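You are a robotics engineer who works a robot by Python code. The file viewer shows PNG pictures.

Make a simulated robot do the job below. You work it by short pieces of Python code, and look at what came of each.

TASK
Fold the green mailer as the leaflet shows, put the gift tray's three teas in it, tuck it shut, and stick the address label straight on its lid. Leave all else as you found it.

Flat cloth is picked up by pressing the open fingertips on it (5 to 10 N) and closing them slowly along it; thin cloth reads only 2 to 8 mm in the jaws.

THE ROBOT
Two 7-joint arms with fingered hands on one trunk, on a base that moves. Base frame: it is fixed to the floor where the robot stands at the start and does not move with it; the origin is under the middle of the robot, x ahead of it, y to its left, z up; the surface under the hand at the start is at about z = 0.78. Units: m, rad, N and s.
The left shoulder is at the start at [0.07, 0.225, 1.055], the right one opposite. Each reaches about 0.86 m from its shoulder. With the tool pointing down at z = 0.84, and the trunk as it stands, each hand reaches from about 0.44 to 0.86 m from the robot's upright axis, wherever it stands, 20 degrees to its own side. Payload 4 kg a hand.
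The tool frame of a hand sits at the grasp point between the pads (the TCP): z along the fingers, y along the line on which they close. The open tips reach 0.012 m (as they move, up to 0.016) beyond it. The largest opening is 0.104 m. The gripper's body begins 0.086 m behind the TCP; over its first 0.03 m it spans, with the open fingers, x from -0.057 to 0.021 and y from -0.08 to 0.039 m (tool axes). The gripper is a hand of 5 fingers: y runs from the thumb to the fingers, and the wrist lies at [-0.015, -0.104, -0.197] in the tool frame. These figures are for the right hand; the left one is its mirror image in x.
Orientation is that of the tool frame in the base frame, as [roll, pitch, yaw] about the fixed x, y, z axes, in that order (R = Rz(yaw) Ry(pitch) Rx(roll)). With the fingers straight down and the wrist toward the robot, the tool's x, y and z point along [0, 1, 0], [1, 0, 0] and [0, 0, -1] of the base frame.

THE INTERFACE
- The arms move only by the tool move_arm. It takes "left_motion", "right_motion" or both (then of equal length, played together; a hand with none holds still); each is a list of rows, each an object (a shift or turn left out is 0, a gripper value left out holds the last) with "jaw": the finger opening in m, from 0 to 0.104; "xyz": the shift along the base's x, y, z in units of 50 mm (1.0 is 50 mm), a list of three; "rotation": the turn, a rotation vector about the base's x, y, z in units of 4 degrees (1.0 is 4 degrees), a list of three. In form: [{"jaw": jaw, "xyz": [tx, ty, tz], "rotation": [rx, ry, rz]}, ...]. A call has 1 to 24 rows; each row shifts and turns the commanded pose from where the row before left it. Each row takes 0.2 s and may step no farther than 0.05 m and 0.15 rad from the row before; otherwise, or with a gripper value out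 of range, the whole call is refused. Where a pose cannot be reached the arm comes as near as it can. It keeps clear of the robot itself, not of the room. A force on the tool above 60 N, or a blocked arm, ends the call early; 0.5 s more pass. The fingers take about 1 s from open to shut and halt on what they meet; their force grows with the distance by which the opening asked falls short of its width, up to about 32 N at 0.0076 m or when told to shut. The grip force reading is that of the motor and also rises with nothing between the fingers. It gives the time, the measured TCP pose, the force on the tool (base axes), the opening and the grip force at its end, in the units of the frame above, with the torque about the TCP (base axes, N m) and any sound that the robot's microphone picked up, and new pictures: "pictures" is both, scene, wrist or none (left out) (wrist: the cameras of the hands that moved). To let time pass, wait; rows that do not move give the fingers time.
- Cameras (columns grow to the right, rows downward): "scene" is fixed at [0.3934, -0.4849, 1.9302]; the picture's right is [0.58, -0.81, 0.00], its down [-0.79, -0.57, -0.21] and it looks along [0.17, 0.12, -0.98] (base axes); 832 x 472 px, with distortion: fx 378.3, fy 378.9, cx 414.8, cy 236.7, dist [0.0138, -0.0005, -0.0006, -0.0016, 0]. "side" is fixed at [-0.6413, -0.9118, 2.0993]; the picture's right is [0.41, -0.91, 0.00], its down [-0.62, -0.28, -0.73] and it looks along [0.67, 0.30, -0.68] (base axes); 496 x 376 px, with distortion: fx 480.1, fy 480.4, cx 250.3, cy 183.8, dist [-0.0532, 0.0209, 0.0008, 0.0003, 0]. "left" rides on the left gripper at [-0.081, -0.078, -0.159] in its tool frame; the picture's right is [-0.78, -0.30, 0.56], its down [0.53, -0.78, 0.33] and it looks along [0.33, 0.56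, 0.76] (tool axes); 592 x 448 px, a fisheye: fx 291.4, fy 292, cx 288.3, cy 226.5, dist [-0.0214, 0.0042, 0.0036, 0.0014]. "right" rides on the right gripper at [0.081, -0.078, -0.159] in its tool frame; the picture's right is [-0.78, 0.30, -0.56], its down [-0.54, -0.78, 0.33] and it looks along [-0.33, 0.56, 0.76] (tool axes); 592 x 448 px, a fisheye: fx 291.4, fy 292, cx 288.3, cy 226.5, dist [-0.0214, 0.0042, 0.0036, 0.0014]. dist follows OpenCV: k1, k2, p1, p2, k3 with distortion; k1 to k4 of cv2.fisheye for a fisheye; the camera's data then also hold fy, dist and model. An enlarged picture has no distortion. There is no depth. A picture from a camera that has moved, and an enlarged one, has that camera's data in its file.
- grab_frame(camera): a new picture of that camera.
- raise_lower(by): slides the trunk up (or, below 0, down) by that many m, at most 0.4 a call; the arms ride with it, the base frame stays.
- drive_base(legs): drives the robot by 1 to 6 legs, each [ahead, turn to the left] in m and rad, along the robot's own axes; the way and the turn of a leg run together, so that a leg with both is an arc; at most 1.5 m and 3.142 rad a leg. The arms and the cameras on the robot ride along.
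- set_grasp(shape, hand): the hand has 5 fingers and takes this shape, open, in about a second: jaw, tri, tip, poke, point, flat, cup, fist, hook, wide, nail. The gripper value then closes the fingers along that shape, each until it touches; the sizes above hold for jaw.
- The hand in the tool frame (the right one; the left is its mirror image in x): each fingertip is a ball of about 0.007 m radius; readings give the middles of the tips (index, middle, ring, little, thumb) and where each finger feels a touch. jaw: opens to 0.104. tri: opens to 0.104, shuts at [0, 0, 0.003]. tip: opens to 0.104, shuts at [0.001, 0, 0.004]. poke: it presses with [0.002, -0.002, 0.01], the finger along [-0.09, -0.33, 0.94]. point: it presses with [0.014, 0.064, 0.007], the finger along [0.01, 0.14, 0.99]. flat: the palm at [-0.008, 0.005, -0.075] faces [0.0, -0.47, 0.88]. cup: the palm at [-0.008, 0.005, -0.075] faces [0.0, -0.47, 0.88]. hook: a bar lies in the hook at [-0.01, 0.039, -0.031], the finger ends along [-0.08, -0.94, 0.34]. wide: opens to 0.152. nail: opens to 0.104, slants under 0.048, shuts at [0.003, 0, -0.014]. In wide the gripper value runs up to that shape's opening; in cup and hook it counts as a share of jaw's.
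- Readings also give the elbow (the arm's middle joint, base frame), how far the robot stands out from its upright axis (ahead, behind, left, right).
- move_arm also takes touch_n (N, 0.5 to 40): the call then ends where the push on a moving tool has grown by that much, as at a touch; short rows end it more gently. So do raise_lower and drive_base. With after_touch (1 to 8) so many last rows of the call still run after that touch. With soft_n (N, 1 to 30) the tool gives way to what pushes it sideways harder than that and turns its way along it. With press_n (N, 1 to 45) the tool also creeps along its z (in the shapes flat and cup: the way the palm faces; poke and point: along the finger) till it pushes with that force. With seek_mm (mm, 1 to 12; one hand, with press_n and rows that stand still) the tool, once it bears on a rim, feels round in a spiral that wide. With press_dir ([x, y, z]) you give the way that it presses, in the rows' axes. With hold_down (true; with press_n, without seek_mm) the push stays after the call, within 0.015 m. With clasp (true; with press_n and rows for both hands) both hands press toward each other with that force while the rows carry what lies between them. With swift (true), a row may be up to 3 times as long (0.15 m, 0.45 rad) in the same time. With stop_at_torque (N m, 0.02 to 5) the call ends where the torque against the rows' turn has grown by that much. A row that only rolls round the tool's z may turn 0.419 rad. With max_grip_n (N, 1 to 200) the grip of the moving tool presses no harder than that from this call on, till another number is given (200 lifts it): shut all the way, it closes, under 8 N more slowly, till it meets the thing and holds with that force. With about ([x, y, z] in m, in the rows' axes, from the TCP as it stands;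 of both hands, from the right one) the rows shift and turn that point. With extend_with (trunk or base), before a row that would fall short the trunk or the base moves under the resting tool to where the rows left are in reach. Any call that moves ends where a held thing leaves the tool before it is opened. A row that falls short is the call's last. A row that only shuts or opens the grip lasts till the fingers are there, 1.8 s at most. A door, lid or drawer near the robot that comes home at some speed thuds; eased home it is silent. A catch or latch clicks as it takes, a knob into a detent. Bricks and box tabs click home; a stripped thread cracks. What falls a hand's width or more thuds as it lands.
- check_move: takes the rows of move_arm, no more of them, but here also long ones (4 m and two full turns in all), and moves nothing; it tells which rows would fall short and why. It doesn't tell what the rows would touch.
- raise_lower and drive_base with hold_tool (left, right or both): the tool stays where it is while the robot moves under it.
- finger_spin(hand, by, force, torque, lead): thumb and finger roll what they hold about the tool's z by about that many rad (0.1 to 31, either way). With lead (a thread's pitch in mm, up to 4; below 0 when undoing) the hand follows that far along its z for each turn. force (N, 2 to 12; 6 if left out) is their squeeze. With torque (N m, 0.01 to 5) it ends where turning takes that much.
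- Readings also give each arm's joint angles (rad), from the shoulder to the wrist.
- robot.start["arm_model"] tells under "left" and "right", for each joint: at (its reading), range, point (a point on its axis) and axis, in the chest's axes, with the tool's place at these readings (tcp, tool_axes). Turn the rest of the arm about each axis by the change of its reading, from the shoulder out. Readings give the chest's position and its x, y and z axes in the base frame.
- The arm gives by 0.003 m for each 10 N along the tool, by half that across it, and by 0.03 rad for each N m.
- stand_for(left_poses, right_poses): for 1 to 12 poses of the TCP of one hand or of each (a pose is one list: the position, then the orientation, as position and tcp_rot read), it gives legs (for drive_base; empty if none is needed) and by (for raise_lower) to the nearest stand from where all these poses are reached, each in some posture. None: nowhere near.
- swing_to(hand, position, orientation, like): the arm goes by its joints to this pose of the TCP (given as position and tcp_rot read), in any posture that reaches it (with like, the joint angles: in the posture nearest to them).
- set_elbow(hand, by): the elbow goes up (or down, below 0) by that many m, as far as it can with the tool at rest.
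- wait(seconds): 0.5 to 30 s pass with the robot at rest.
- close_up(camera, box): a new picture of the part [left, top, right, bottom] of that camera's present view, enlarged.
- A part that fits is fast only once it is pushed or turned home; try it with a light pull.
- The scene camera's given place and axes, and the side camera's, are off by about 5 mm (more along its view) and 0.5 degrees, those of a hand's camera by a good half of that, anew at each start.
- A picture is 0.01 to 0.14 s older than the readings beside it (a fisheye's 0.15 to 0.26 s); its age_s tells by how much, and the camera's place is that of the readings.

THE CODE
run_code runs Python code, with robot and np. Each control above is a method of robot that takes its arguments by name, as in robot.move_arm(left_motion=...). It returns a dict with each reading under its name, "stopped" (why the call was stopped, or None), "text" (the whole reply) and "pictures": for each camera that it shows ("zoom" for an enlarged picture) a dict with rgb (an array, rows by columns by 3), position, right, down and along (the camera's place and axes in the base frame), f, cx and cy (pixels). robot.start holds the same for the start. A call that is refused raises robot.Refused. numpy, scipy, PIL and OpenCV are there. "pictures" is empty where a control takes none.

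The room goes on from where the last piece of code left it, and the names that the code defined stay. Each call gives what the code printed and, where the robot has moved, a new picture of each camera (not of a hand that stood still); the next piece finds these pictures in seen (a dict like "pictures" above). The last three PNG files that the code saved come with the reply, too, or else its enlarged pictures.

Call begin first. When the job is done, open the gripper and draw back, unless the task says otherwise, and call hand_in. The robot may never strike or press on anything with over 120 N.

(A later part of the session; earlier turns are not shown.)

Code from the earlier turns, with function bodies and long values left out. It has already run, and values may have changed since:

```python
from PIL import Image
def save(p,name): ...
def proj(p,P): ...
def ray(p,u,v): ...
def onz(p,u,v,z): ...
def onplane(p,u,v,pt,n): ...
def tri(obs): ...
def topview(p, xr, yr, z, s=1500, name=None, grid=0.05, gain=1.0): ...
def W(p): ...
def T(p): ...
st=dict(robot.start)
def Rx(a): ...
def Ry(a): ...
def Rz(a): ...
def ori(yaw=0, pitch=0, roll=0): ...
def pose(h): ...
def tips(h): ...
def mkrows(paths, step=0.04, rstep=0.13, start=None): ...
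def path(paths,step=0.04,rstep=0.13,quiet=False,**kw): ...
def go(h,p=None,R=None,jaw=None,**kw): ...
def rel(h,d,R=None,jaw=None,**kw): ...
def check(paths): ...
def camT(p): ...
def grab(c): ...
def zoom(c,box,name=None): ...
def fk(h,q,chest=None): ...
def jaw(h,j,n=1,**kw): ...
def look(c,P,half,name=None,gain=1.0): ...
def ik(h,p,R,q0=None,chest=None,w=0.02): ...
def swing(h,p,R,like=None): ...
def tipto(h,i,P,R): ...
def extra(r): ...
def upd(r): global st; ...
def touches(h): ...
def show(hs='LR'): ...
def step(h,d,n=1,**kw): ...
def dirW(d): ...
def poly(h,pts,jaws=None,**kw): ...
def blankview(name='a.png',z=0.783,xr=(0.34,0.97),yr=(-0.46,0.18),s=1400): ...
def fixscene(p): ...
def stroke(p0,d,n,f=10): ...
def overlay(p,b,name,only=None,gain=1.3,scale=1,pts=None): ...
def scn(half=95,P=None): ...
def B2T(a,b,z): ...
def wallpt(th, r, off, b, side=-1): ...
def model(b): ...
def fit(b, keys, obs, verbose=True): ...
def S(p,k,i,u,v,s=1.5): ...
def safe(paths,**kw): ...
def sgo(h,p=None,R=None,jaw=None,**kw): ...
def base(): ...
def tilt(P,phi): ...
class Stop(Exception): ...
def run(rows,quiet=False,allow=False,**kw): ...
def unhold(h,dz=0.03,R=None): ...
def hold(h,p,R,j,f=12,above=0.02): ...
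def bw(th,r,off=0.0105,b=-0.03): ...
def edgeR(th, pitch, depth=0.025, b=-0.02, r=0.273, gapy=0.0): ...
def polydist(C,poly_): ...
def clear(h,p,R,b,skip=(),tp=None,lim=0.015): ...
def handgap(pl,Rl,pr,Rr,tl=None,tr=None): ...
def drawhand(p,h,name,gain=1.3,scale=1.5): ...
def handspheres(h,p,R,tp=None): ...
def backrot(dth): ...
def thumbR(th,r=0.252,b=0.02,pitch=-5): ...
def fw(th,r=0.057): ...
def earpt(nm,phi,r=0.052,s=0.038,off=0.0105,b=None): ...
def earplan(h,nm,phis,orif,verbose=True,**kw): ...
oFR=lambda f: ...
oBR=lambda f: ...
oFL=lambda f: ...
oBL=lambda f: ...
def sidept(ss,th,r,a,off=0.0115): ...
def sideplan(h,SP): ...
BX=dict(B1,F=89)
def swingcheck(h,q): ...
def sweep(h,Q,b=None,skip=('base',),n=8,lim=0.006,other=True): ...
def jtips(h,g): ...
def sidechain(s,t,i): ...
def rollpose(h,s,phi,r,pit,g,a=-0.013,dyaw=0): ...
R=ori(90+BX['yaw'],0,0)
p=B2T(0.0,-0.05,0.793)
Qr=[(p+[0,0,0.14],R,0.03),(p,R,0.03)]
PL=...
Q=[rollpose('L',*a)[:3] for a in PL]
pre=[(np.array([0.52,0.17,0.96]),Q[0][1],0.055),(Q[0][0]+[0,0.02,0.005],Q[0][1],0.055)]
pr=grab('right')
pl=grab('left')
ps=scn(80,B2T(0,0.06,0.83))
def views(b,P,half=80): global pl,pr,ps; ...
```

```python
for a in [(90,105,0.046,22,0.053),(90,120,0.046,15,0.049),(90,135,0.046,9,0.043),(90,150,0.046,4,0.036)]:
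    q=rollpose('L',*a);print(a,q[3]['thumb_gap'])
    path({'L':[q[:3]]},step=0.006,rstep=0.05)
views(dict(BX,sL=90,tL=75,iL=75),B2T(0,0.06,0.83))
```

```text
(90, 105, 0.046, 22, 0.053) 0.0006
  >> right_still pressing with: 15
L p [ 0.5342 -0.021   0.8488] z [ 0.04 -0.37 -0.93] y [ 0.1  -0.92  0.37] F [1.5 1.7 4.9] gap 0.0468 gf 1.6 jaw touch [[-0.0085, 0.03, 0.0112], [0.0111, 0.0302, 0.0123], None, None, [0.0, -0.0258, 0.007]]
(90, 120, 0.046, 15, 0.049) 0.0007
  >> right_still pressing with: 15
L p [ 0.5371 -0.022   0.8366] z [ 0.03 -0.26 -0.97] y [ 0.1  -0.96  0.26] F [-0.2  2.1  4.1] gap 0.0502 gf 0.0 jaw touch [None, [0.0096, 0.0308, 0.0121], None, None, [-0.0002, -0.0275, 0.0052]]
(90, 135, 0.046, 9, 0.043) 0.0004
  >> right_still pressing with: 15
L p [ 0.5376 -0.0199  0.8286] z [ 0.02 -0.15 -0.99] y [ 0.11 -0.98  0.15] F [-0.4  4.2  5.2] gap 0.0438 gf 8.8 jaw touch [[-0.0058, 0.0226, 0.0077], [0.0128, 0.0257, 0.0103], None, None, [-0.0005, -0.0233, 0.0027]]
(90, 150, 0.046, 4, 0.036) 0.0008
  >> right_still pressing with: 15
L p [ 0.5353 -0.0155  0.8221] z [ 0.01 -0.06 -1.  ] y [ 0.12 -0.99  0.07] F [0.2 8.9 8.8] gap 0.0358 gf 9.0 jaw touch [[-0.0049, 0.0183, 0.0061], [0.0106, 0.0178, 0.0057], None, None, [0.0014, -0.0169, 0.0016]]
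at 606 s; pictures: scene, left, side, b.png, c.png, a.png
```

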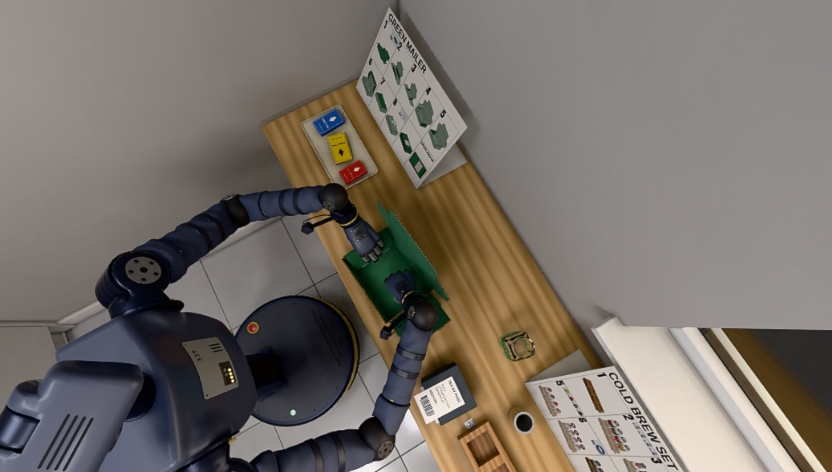

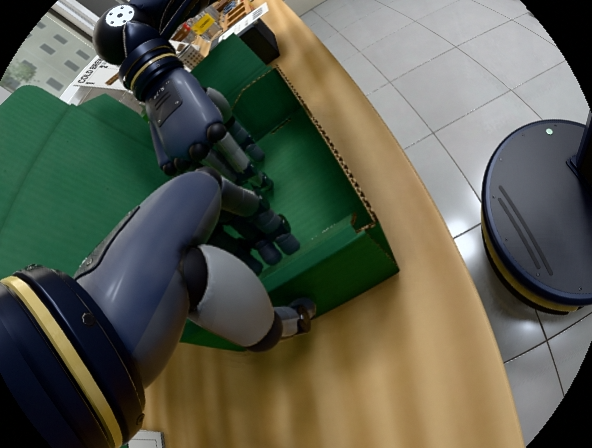

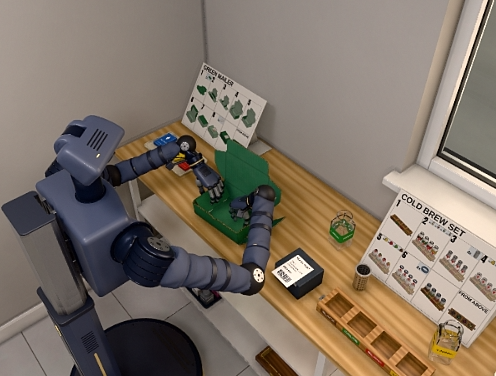

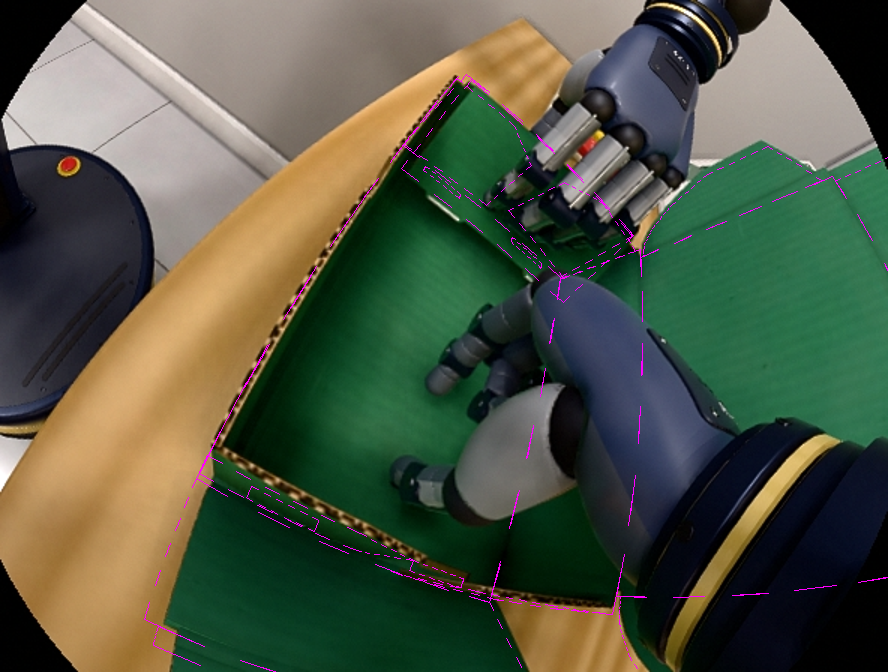

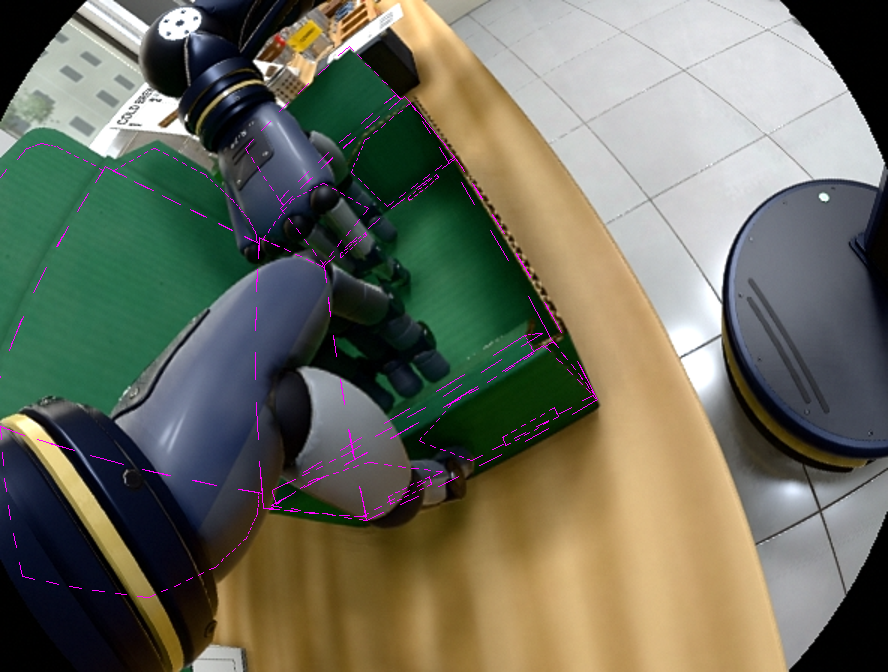

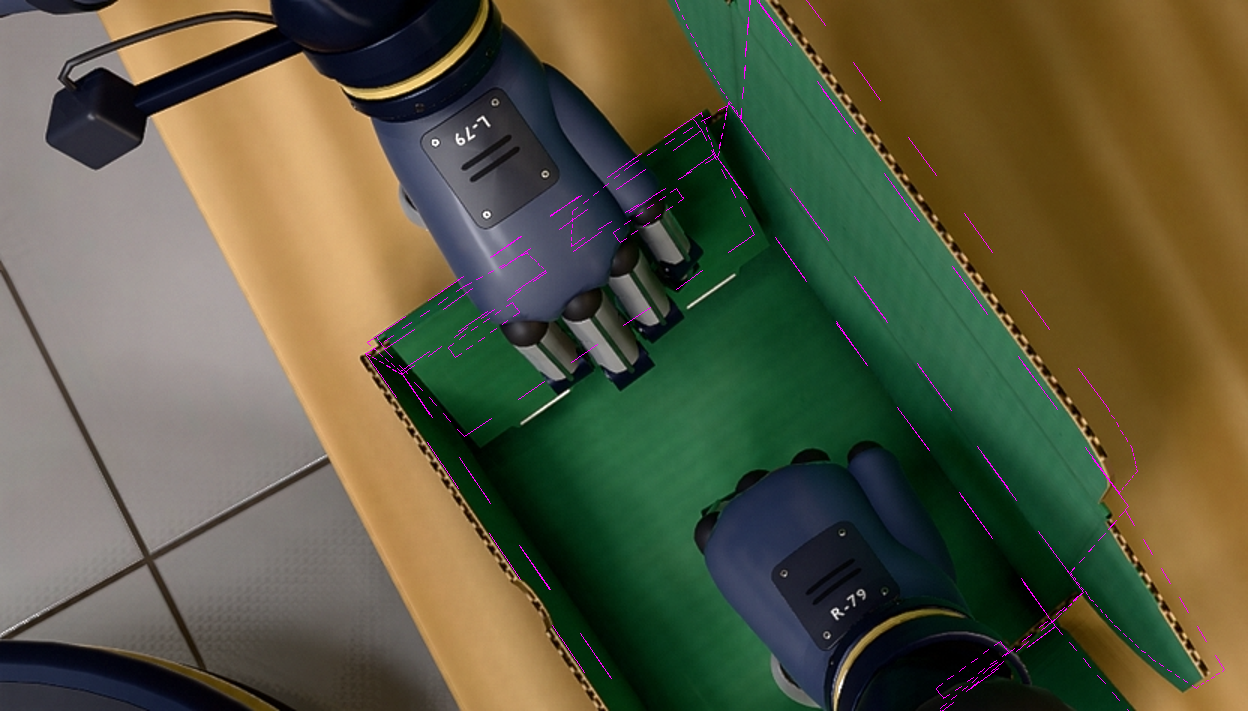

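```python
def bvec(a,b,z): return Rz(BX['yaw'])@np.array([a,b,z],float)
R=ori(-90+BX['yaw'],2)
for g,db,dz in [(0.030,0.005,-0.003),(0.024,0.003,-0.003),(0.018,0.003,-0.002)]:
    r=go('L',pose('L')[0]+bvec(0,db,dz),R,g,step=0.003)
    if 'sound' in r['text'] or 'click' in r['text']: print(r['text'])
views(dict(BX,sL=90,tL=88,iL=88),B2T(0,0.06,0.83))
```

```text
>> right_still pressing with: 15
L p [ 0.5349 -0.0104  0.8195] z [ 0.01 -0.04 -1.  ] y [ 0.11 -0.99  0.04] F [1.5 7.3 9.7] gap 0.0301 gf 11.6 jaw touch [[-0.0062, 0.0148, 0.0047], [0.0102, 0.0149, 0.0051], None, None, [-0.0001, -0.0123, 0.0003]]
  >> right_still pressing with: 15
L p [ 0.5344 -0.0092  0.8187] z [ 0.01 -0.03 -1.  ] y [ 0.1  -0.99  0.03] F [ 1.3  5.3 11.3] gap 0.0259 gf 12.3 jaw touch [[-0.0064, 0.0145, 0.0057], [0.0109, 0.0131, 0.0055], [0.027, 0.0136, 0.0021], None, [0.0001, -0.0116, 0.0006]]
  >> right_still pressing with: 15
L p [ 0.5337 -0.0067  0.8176] z [ 0.   -0.04 -1.  ] y [ 0.11 -0.99  0.04] F [-0.5  3.2 12.7] gap 0.0218 gf 21.8 jaw touch [[-0.0055, 0.0129, 0.0041], [0.0109, 0.0128, 0.0034], [0.0269, 0.0117, 0.0024], None, [0.0004, -0.0091, 0.0007]]
at 609 s; pictures: scene, left, side, b.png, c.png, a.png
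```

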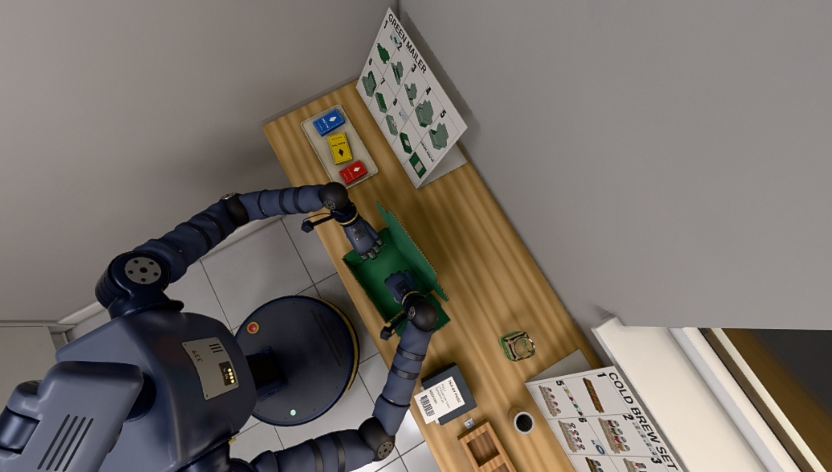

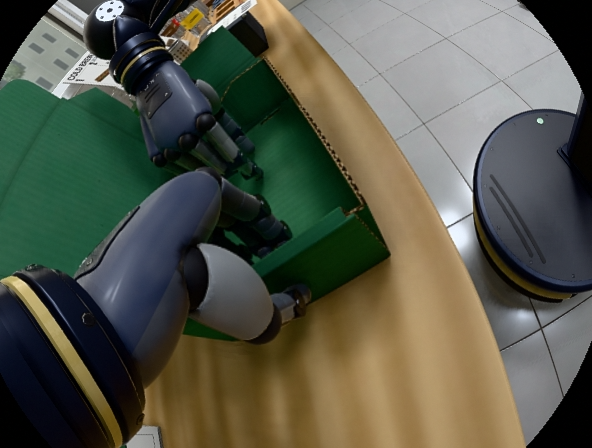

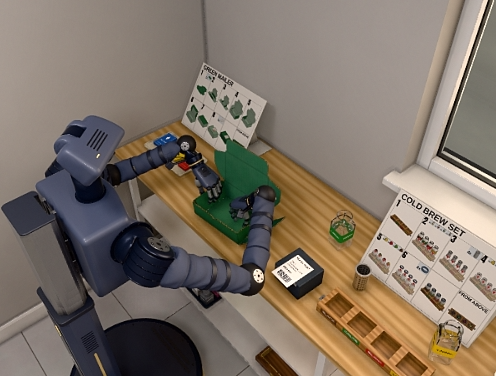

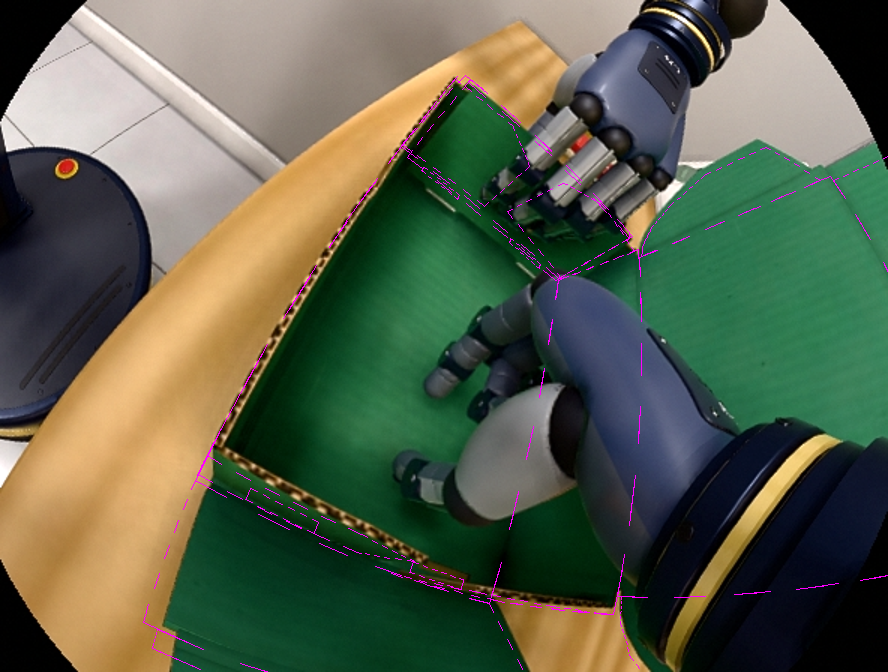

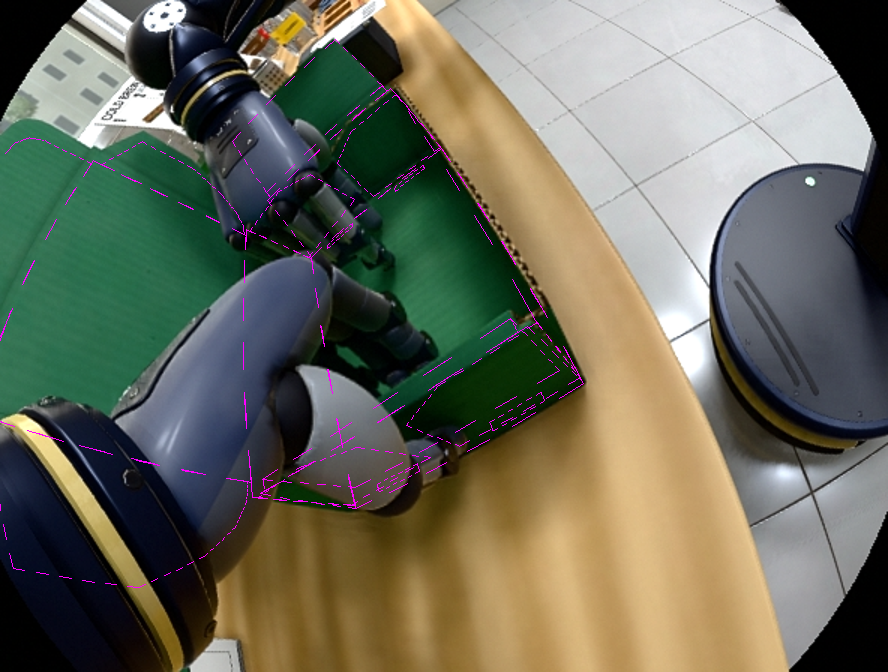

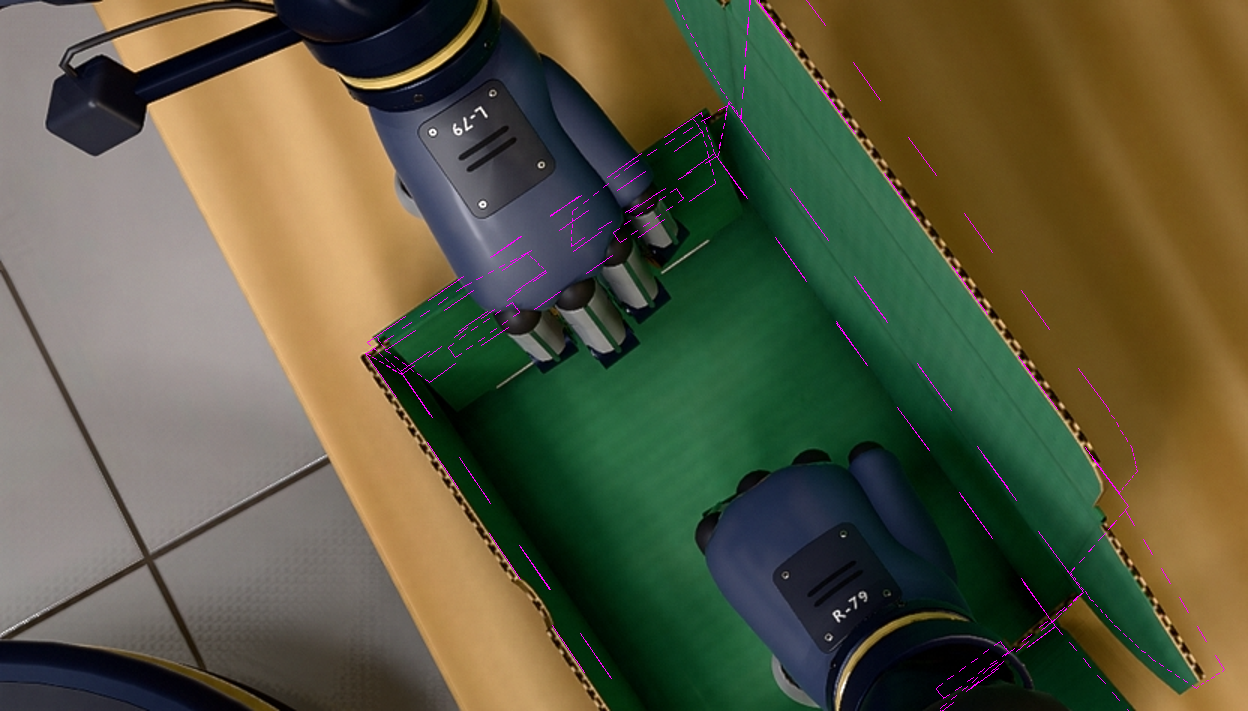

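```python
z=look('left',B2T(-0.07,0.11,0.845),45,'a.png',gain=2.0)
z=look('right',B2T(-0.03,0.10,0.80),70,'b.png',gain=2.0)
```

```text
at 609 s; pictures: a.png, b.png
```

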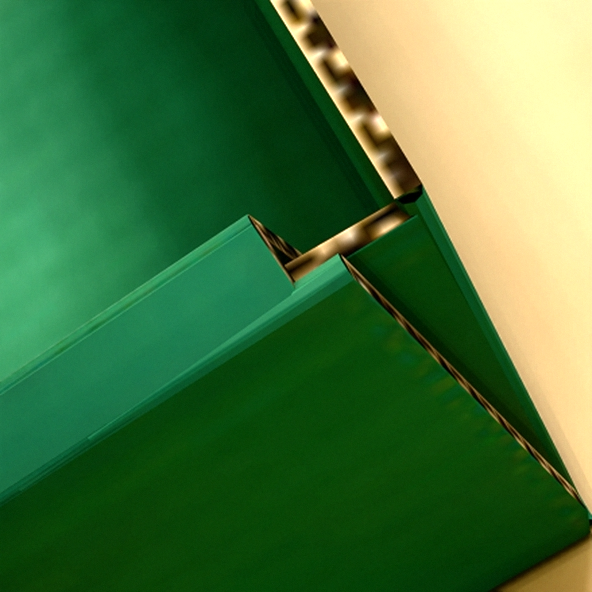

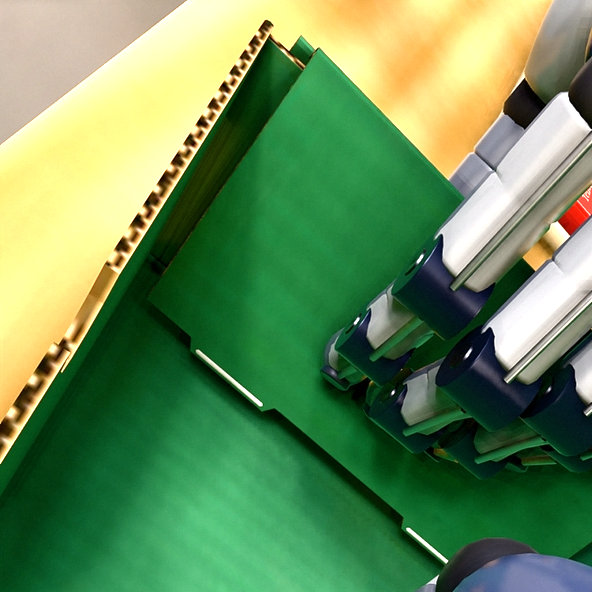

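```python
for g,db,dz in [(0.014,0.002,0.001),(0.010,0.002,0.0)]:
    r=go('L',pose('L')[0]+bvec(0,db,dz),R,g,step=0.003)
    print([l for l in r['text'].split('\n') if 'sound' in l or 'click' in l or 'hear' in l])
z=look('right',B2T(-0.03,0.10,0.80),70,'b.png',gain=2.0)
ps=scn(60,B2T(0,0.07,0.80)); overlay(ps,dict(BX,sL=90,tL=90,iL=90),'a.png',scale=1.5,only=['slFL','slBL','base'])
```

```text
>> right_still pressing with: 15
L p [ 0.5342 -0.0067  0.8173] z [ 0.   -0.04 -1.  ] y [ 0.11 -0.99  0.04] F [ 1.5  2.7 11.5] gap 0.0215 gf 31.6 jaw touch [[-0.0053, 0.0129, 0.0043], [0.0111, 0.0119, 0.0039], [0.0278, 0.0119, 0.0009], None, [0.0, -0.0091, 0.0005]]
[]
  >> right_still pressing with: 15
L p [ 0.5331 -0.0051  0.817 ] z [ 0.   -0.04 -1.  ] y [ 0.1  -0.99  0.04] F [ 2.9 -0.1  8. ] gap 0.0205 gf 31.9 jaw touch [[-0.0046, 0.0131, 0.0041], [0.0104, 0.0129, 0.0041], [0.0281, 0.0118, 0.0006], None, [0.0013, -0.0083, 0.001]]
[]
at 610 s; pictures: scene, side, b.png, a.png
```

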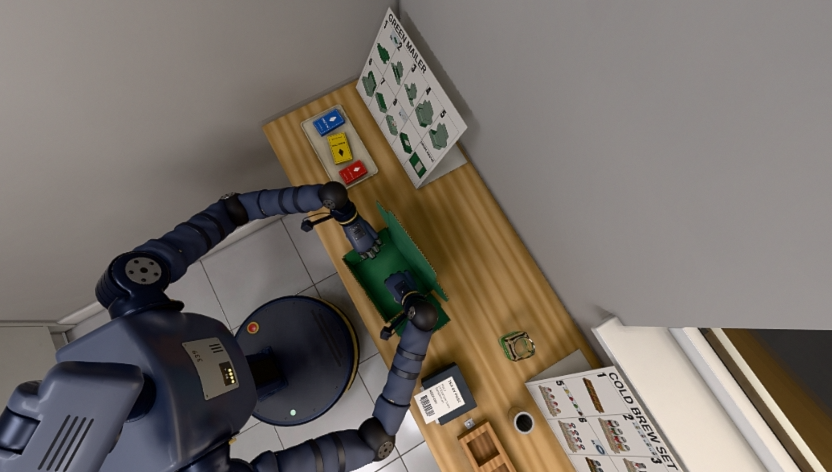

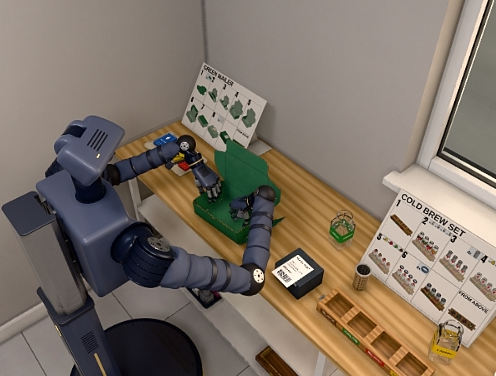

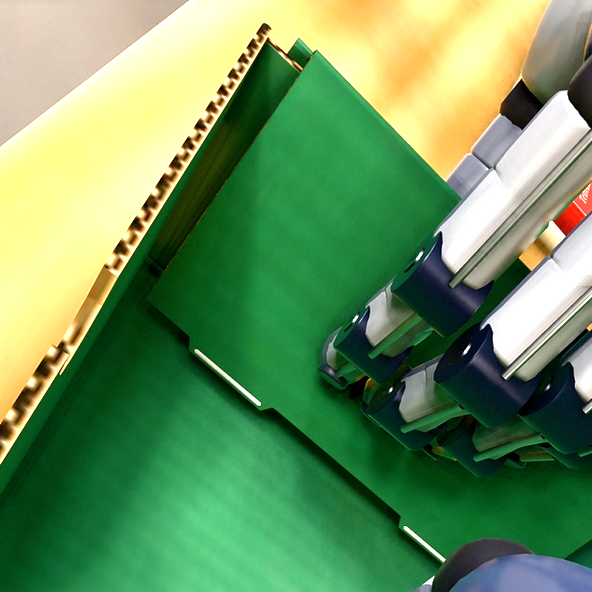

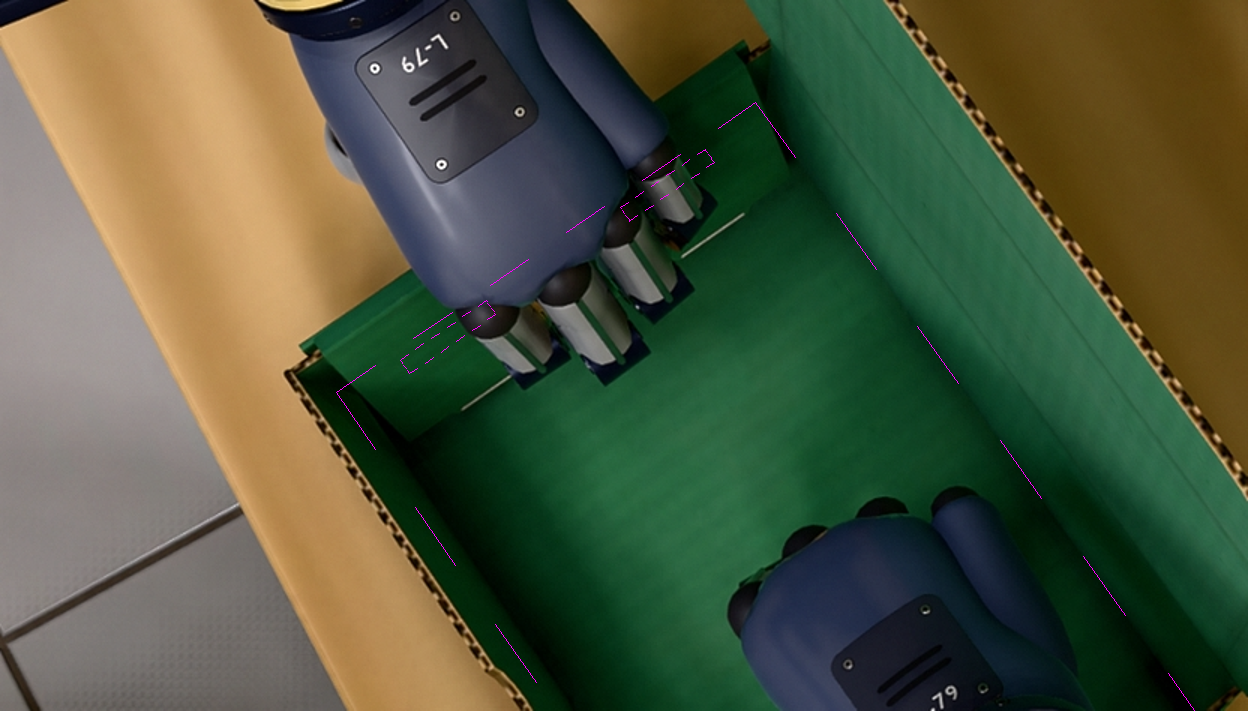

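```python
def T2B(P): return Rz(-BX['yaw'])@(np.array(P)-B2T(0,0,0.783))
s=lambda u,v:((u+.5)/1.5-.5,(v+.5)/1.5-.5)
zl=look('left',B2T(-0.07,0.11,0.845),45,'c.png',gain=2.0)
for nm,a,b_ in [('tab',(195,349),s(462,410)),('corner',(147,300),s(412,441)),('innertop',(316,52),s(324,352)),('outertop',(301,39),s(301,344)),('Ftop',(264,24),s(286,373))]:
    X=tri([(z,*a),(ps,*b_)]);print(nm,np.round(T2B(X[0] if isinstance(X,tuple) else X),4),X[1] if isinstance(X,tuple) else '')
```

```text
tab [-0.0473  0.0881  0.0053] [0.0005037503048511021, 0.000503750304851086]
corner [-0.0642  0.0888  0.0066] [0.0004902642350469279, 0.0004902642350468032]
innertop [-0.0673  0.1107  0.0684] [0.0003874619030467266, 0.00038746190304661716]
outertop [-0.0712  0.117   0.0653] [0.0005436966832408096, 0.0005436966832407903]
Ftop [-0.0793  0.1131  0.0636] [0.00044862705405953967, 0.00044862705405952427]
at 610 s; pictures: c.png
```

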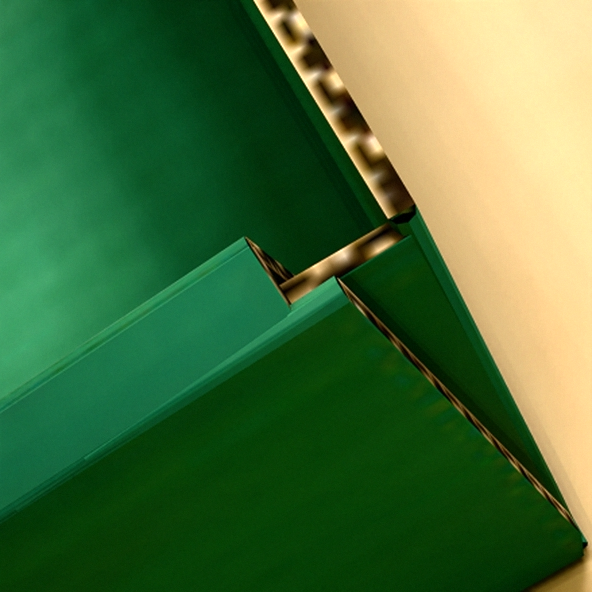

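```python
for k in range(3):
    r=run({'L':[{'xyz':list(W(bvec(0,0.0003,0.0013))/0.05)},{}]})
    print([l for l in r['text'].split('\n') if 'sound' in l or 'click' in l or 'hear' in l])
z=look('right',B2T(-0.03,0.10,0.80),70,'b.png',gain=2.0)
print(r['text'])
```

```text
>> right_still pressing with: 15
L p [ 0.5329 -0.0051  0.8171] z [ 0.01 -0.03 -1.  ] y [ 0.11 -0.99  0.04] F [ 0.4 -1.6  7. ] gap 0.0206 gf 31.9 jaw touch [[-0.0045, 0.013, 0.0038], [0.0121, 0.0123, 0.0037], [0.0269, 0.0114, 0.0014], None, [0.0015, -0.0082, 0.0008]]
[]
  >> right_still pressing with: 15
L p [ 0.5328 -0.005   0.8172] z [ 0.01 -0.03 -1.  ] y [ 0.11 -0.99  0.04] F [ 1.1 -2.5  6.9] gap 0.0205 gf 31.9 jaw touch [[-0.0039, 0.0128, 0.0042], [0.0112, 0.0137, 0.0042], [0.0263, 0.0122, 0.0011], None, [0.0006, -0.0078, 0.0016]]
[]
  >> right_still pressing with: 15
L p [ 0.5328 -0.005   0.8173] z [ 0.01 -0.03 -1.  ] y [ 0.11 -0.99  0.04] F [ 1.8 -1.6  4.9] gap 0.0205 gf 31.8 jaw touch [[-0.0042, 0.0131, 0.0036], [0.0103, 0.0132, 0.0038], [0.0275, 0.0127, 0.0007], None, [0.0012, -0.0074, 0.0011]]
[]
time_s: 612.8
left_position: [0.4808, -0.2297, 0.8173]
left_tcp_rot: [3.106, -0.005, -0.328]
left_contact_force: [1.0, -2.2, 4.9]
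left_moment: [-0.02, 0.05, -0.22]
left_finger_gap: 0.0205
left_grasp_force: 31.8
left_shape: jaw
left_fingertips: [[-0.004, 0.0173, 0.0029], [0.0109, 0.0167, 0.0027], [0.0273, 0.0158, 0.0008], [0.044, 0.0166, -0.012], [0.0012, -0.0118, 0.0017]]
left_touch: [[-0.0042, 0.0131, 0.0036], [0.0103, 0.0132, 0.0038], [0.0275, 0.0127, 0.0007], -, [0.0012, -0.0074, 0.0011]]
left_joint angles: [0.607, 0.531, -0.531, 1.679, 1.293, -1.494, -0.85]
left_elbow: [0.3535, 0.1025, 0.9137]
right_position: [0.4442, -0.3865, 0.7955]
right_tcp_rot: [3.139, 0.007, 2.815]
right_contact_force: [0.5, 2.2, 13.3]
right_still pressing with: 15
right_moment: [-0.24, 0.13, 0.0]
right_finger_gap: 0.0299
right_grasp_force: 0.0
right_shape: tip
right_fingertips: [[0.0001, 0.0232, 0.0044], [-0.0084, -0.0023, -0.0473], [-0.025, -0.0064, -0.056], [-0.0356, -0.008, -0.0625], [0.001, -0.0221, 0.0031]]
right_touch: [[0.0033, 0.0245, 0.0119], -, -, -, [0.0038, -0.0263, 0.0124]]
right_joint angles: [0.853, 0.347, -0.871, 1.388, 1.346, -1.377, -0.946]
right_elbow: [0.1271, -0.5691, 0.9431]
left joints allow a turn about the tool's z of: [2.443, -2.269]
trunk travel left (down, up): [-0.636, 0.304]
robot x, y, heading: [-0.0336, -0.1424, -0.418]
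stands out: [0.61, 0.27, 0.462, 0.403]
chest position: [-0.0304, -0.1431, 1.1415]
chest axes: [[0.9132, -0.4076, 0.0016], [0.4076, 0.9132, -0.0001], [-0.0014, 0.0008, 1.0]]
at 613 s; pictures: scene, side, b.png
```

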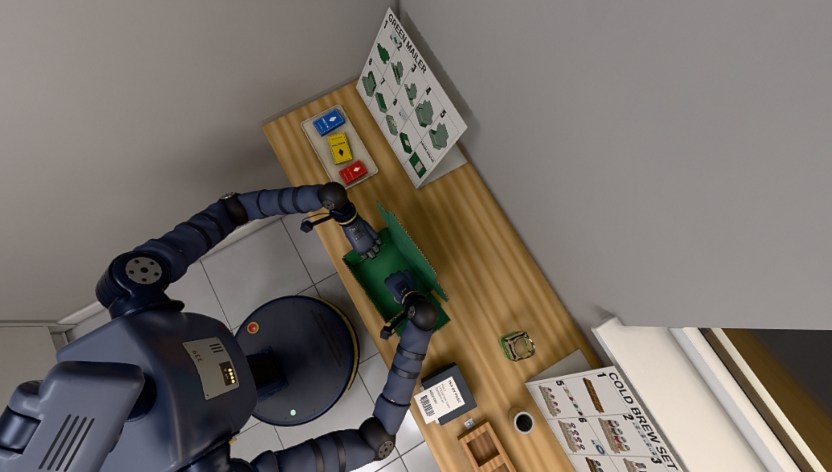

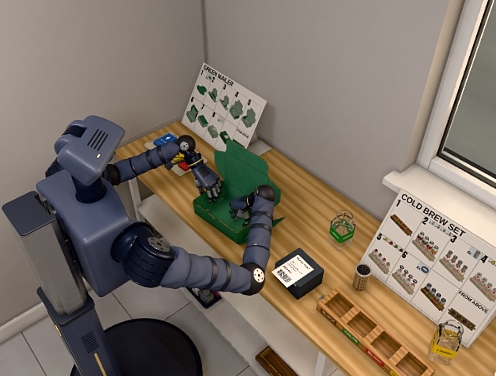

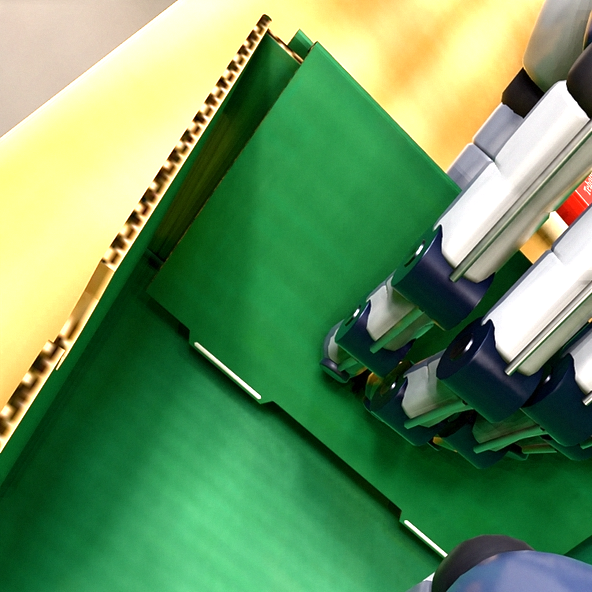

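```python
def nudge(h,d,n=2,j=None,**kw):
    row={'xyz':[float(x) for x in W(np.array(d,float))/0.05]}
    if j is not None: row['jaw']=float(j)
    r=run({h:[row]+[{}]*(n-1)},**kw)
    sn=[l for l in r['text'].split('\n') if 'sound' in l or 'click' in l or 'hear' in l]
    if sn: print('SOUND',sn)
    return r
for k in range(5):
    r=nudge('L',bvec(0,0,0.0012),3)
    if st['left_contact_force'][2]<-2.5 or st['left_finger_gap']<0.017: break
z=look('right',B2T(-0.03,0.10,0.80),70,'b.png',gain=2.0)
```

```text
>> right_still pressing with: 15
L p [ 0.5324 -0.0048  0.8175] z [ 0.01 -0.03 -1.  ] y [ 0.11 -0.99  0.04] F [ 2.8 -3.7  3.1] gap 0.0205 gf 31.8 jaw touch [[-0.0048, 0.0128, 0.0034], [0.0111, 0.0128, 0.0039], [0.0277, 0.012, 0.001], None, [0.0015, -0.0081, 0.0011]]
  >> right_still pressing with: 15
L p [ 0.5315 -0.0043  0.8183] z [ 0.01 -0.03 -1.  ] y [ 0.11 -0.99  0.03] F [ 1.1 -3.7  0.5] gap 0.0204 gf 32.4 jaw touch [[-0.0046, 0.0134, 0.0047], [0.0103, 0.0119, 0.0043], [0.0272, 0.0122, 0.001], None, [0.0011, -0.0079, 0.0007]]
  >> right_still pressing with: 15
L p [ 0.5315 -0.0042  0.8183] z [ 0.01 -0.03 -1.  ] y [ 0.11 -0.99  0.03] F [ 0.5 -3.2 -1.3] gap 0.0204 gf 31.8 jaw touch [[-0.0042, 0.0133, 0.0037], [0.0111, 0.0132, 0.0038], [0.0272, 0.0113, 0.0014], None, [0.0005, -0.0076, 0.0011]]
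  >> right_still pressing with: 15
L p [ 0.5307 -0.0044  0.8189] z [ 0.01 -0.03 -1.  ] y [ 0.11 -0.99  0.03] F [-1.1 -3.3  0.5] gap 0.0162 gf 28.5 jaw touch [[-0.0072, 0.0118, 0.0049], [0.0115, 0.0114, 0.0036], [0.0279, 0.0099, 0.0003], None, [-0.0012, -0.0081, 0.0023]]
at 616 s; pictures: scene, left, side, b.png
```

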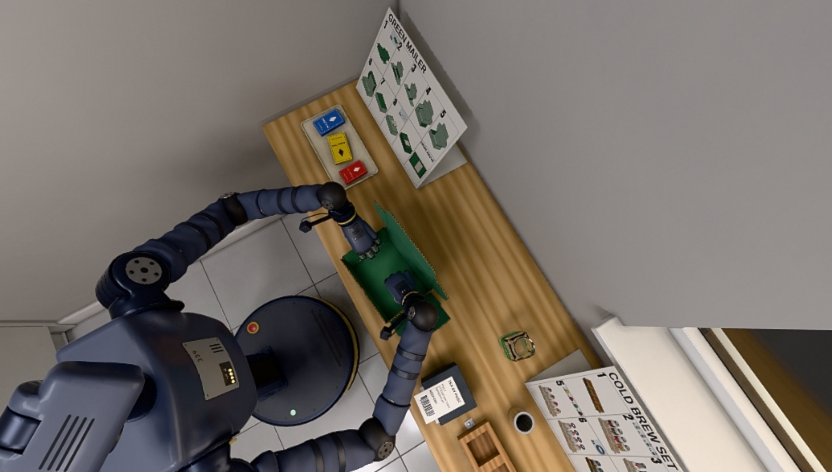

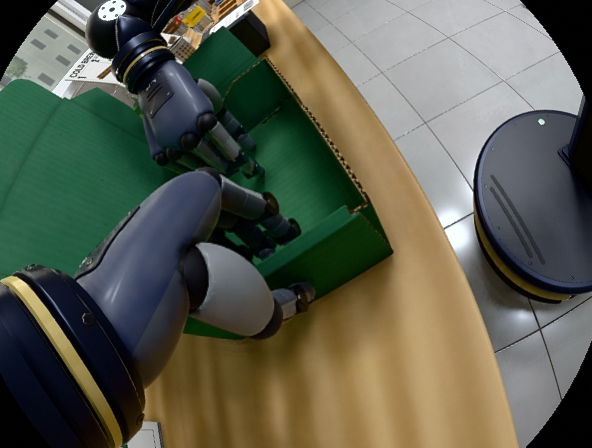

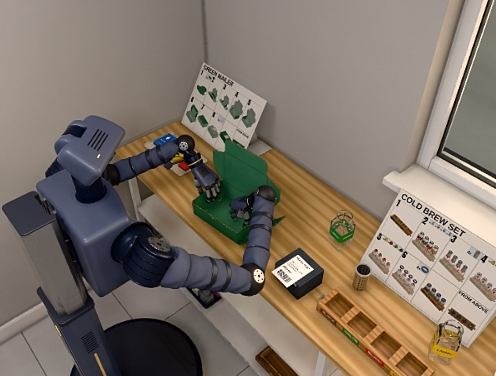

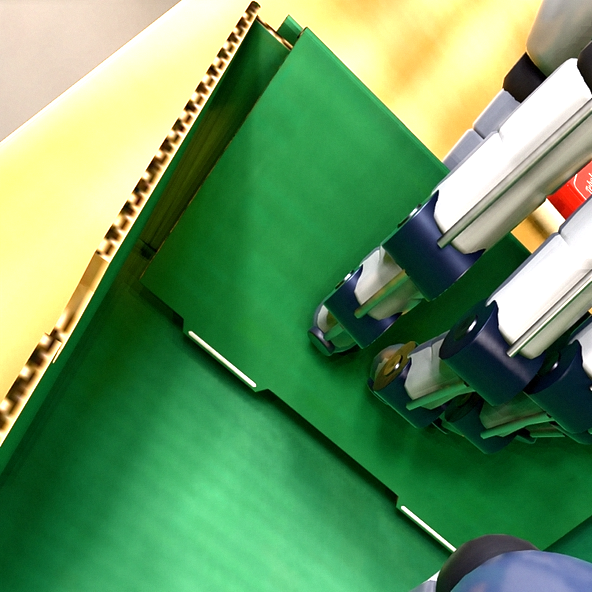

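```python
z1=look('right',B2T(-0.05,0.09,0.787),30,'a.png',gain=2.5)
z2=look('right',B2T(-0.068,0.112,0.848),22,'b.png',gain=2.0)
z3=look('left',B2T(-0.068,0.112,0.848),25,'c.png',gain=2.0)
```

```text
at 616 s; pictures: a.png, b.png, c.png
```

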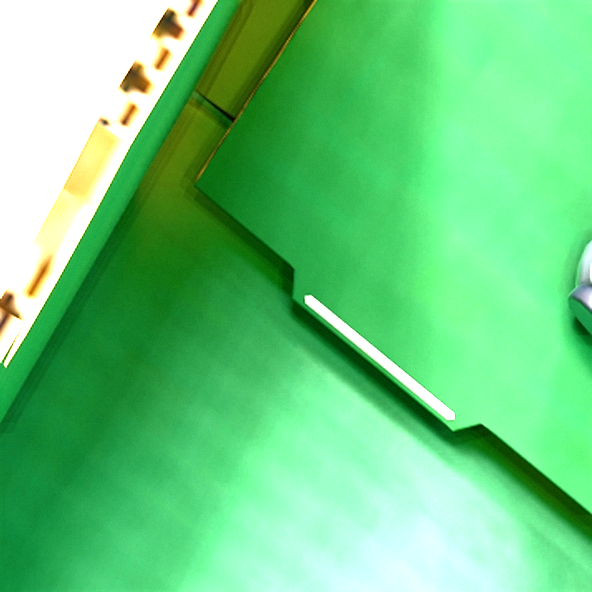

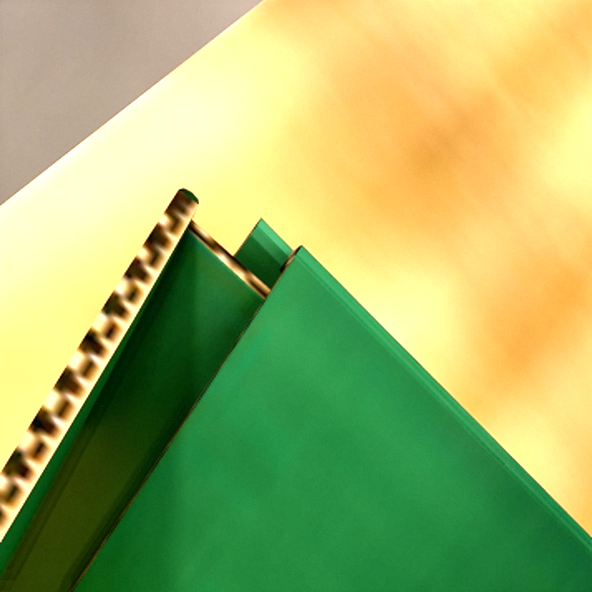

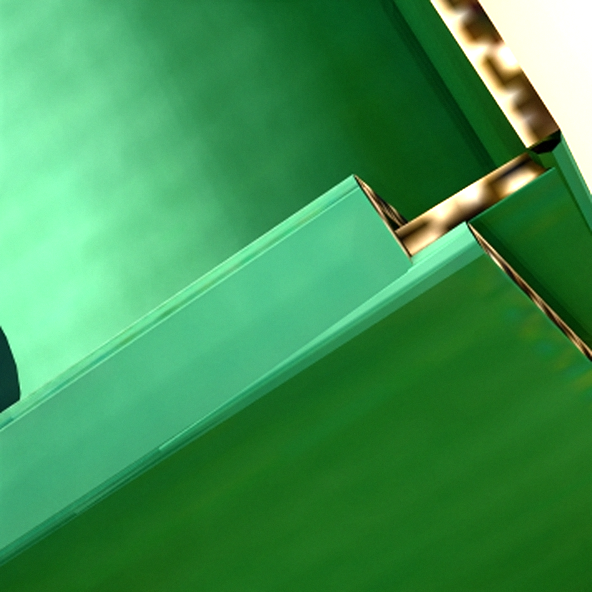

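```python
for nm,a,b_ in [('innertop',(301,246),(355,176)),('outertop',(261,219),(469,223)),('Ftop',(180,189),(559,131)),('eartop',(269,295),(408,256))]:
    X=tri([(z2,*a),(z3,*b_)]);print(nm,np.round(T2B(X[0]),4),np.round(X[1],4))
ps=scn(45,B2T(-0.03,0.09,0.80)); save(ps,'a.png') if False else Image.fromarray(np.clip(ps['rgb']*1.8,0,255).astype(np.uint8)).resize((1248,711),Image.BICUBIC).save('a.png')
```

```text
innertop [-0.0739  0.1099  0.0704] [0.003 0.003]
outertop [-0.0783  0.1159  0.067 ] [0.0032 0.0032]
Ftop [-0.0861  0.1126  0.0652] [0.0032 0.0032]
eartop [-0.0734  0.1133  0.0636] [0.003 0.003]
at 616 s; pictures: a.png
```

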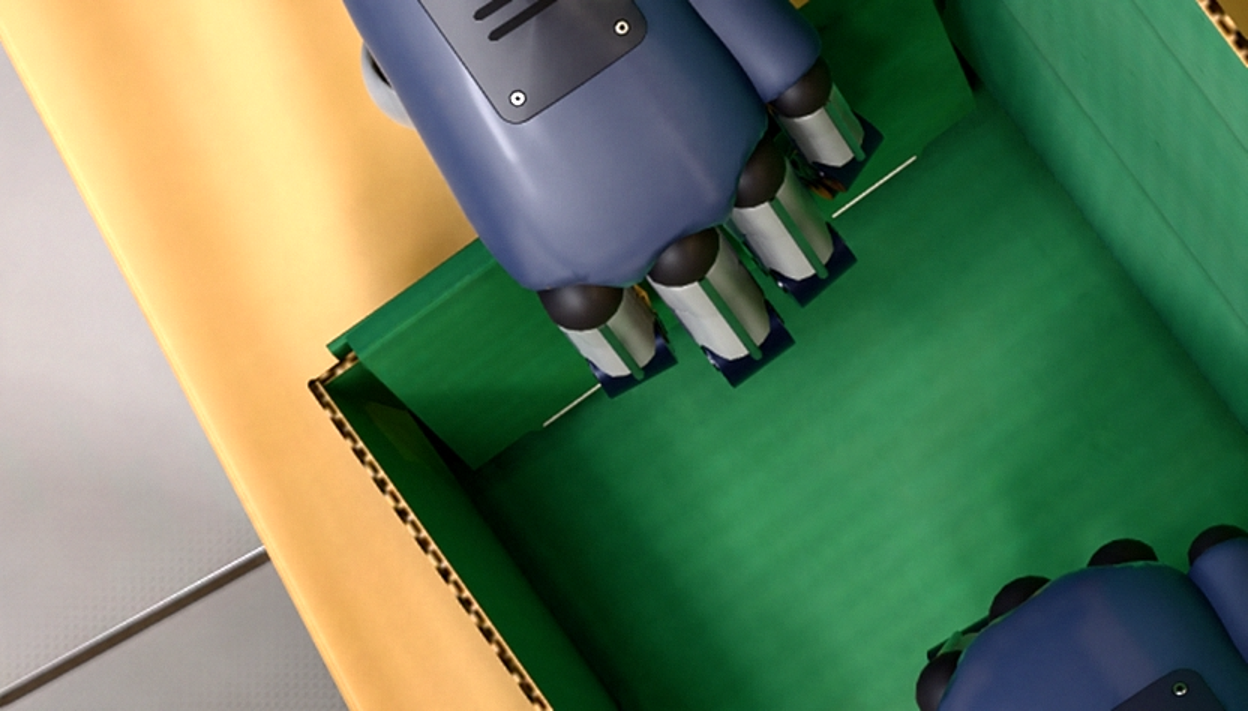

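```python
ps=scn(95,[BX['u']+0.02,BX['v'],0.8]); overlay(ps,dict(BX,B=86,F=85,sL=90,tL=70,iL=90),'a.png',scale=1.5)
z1=look('right',B2T(0.07,0.112,0.848),30,'b.png',gain=2.0)
z4=look('left',B2T(0.0,-0.11,0.83),70,'c.png',gain=2.0)
```

```text
at 616 s; pictures: a.png, b.png, c.png
```

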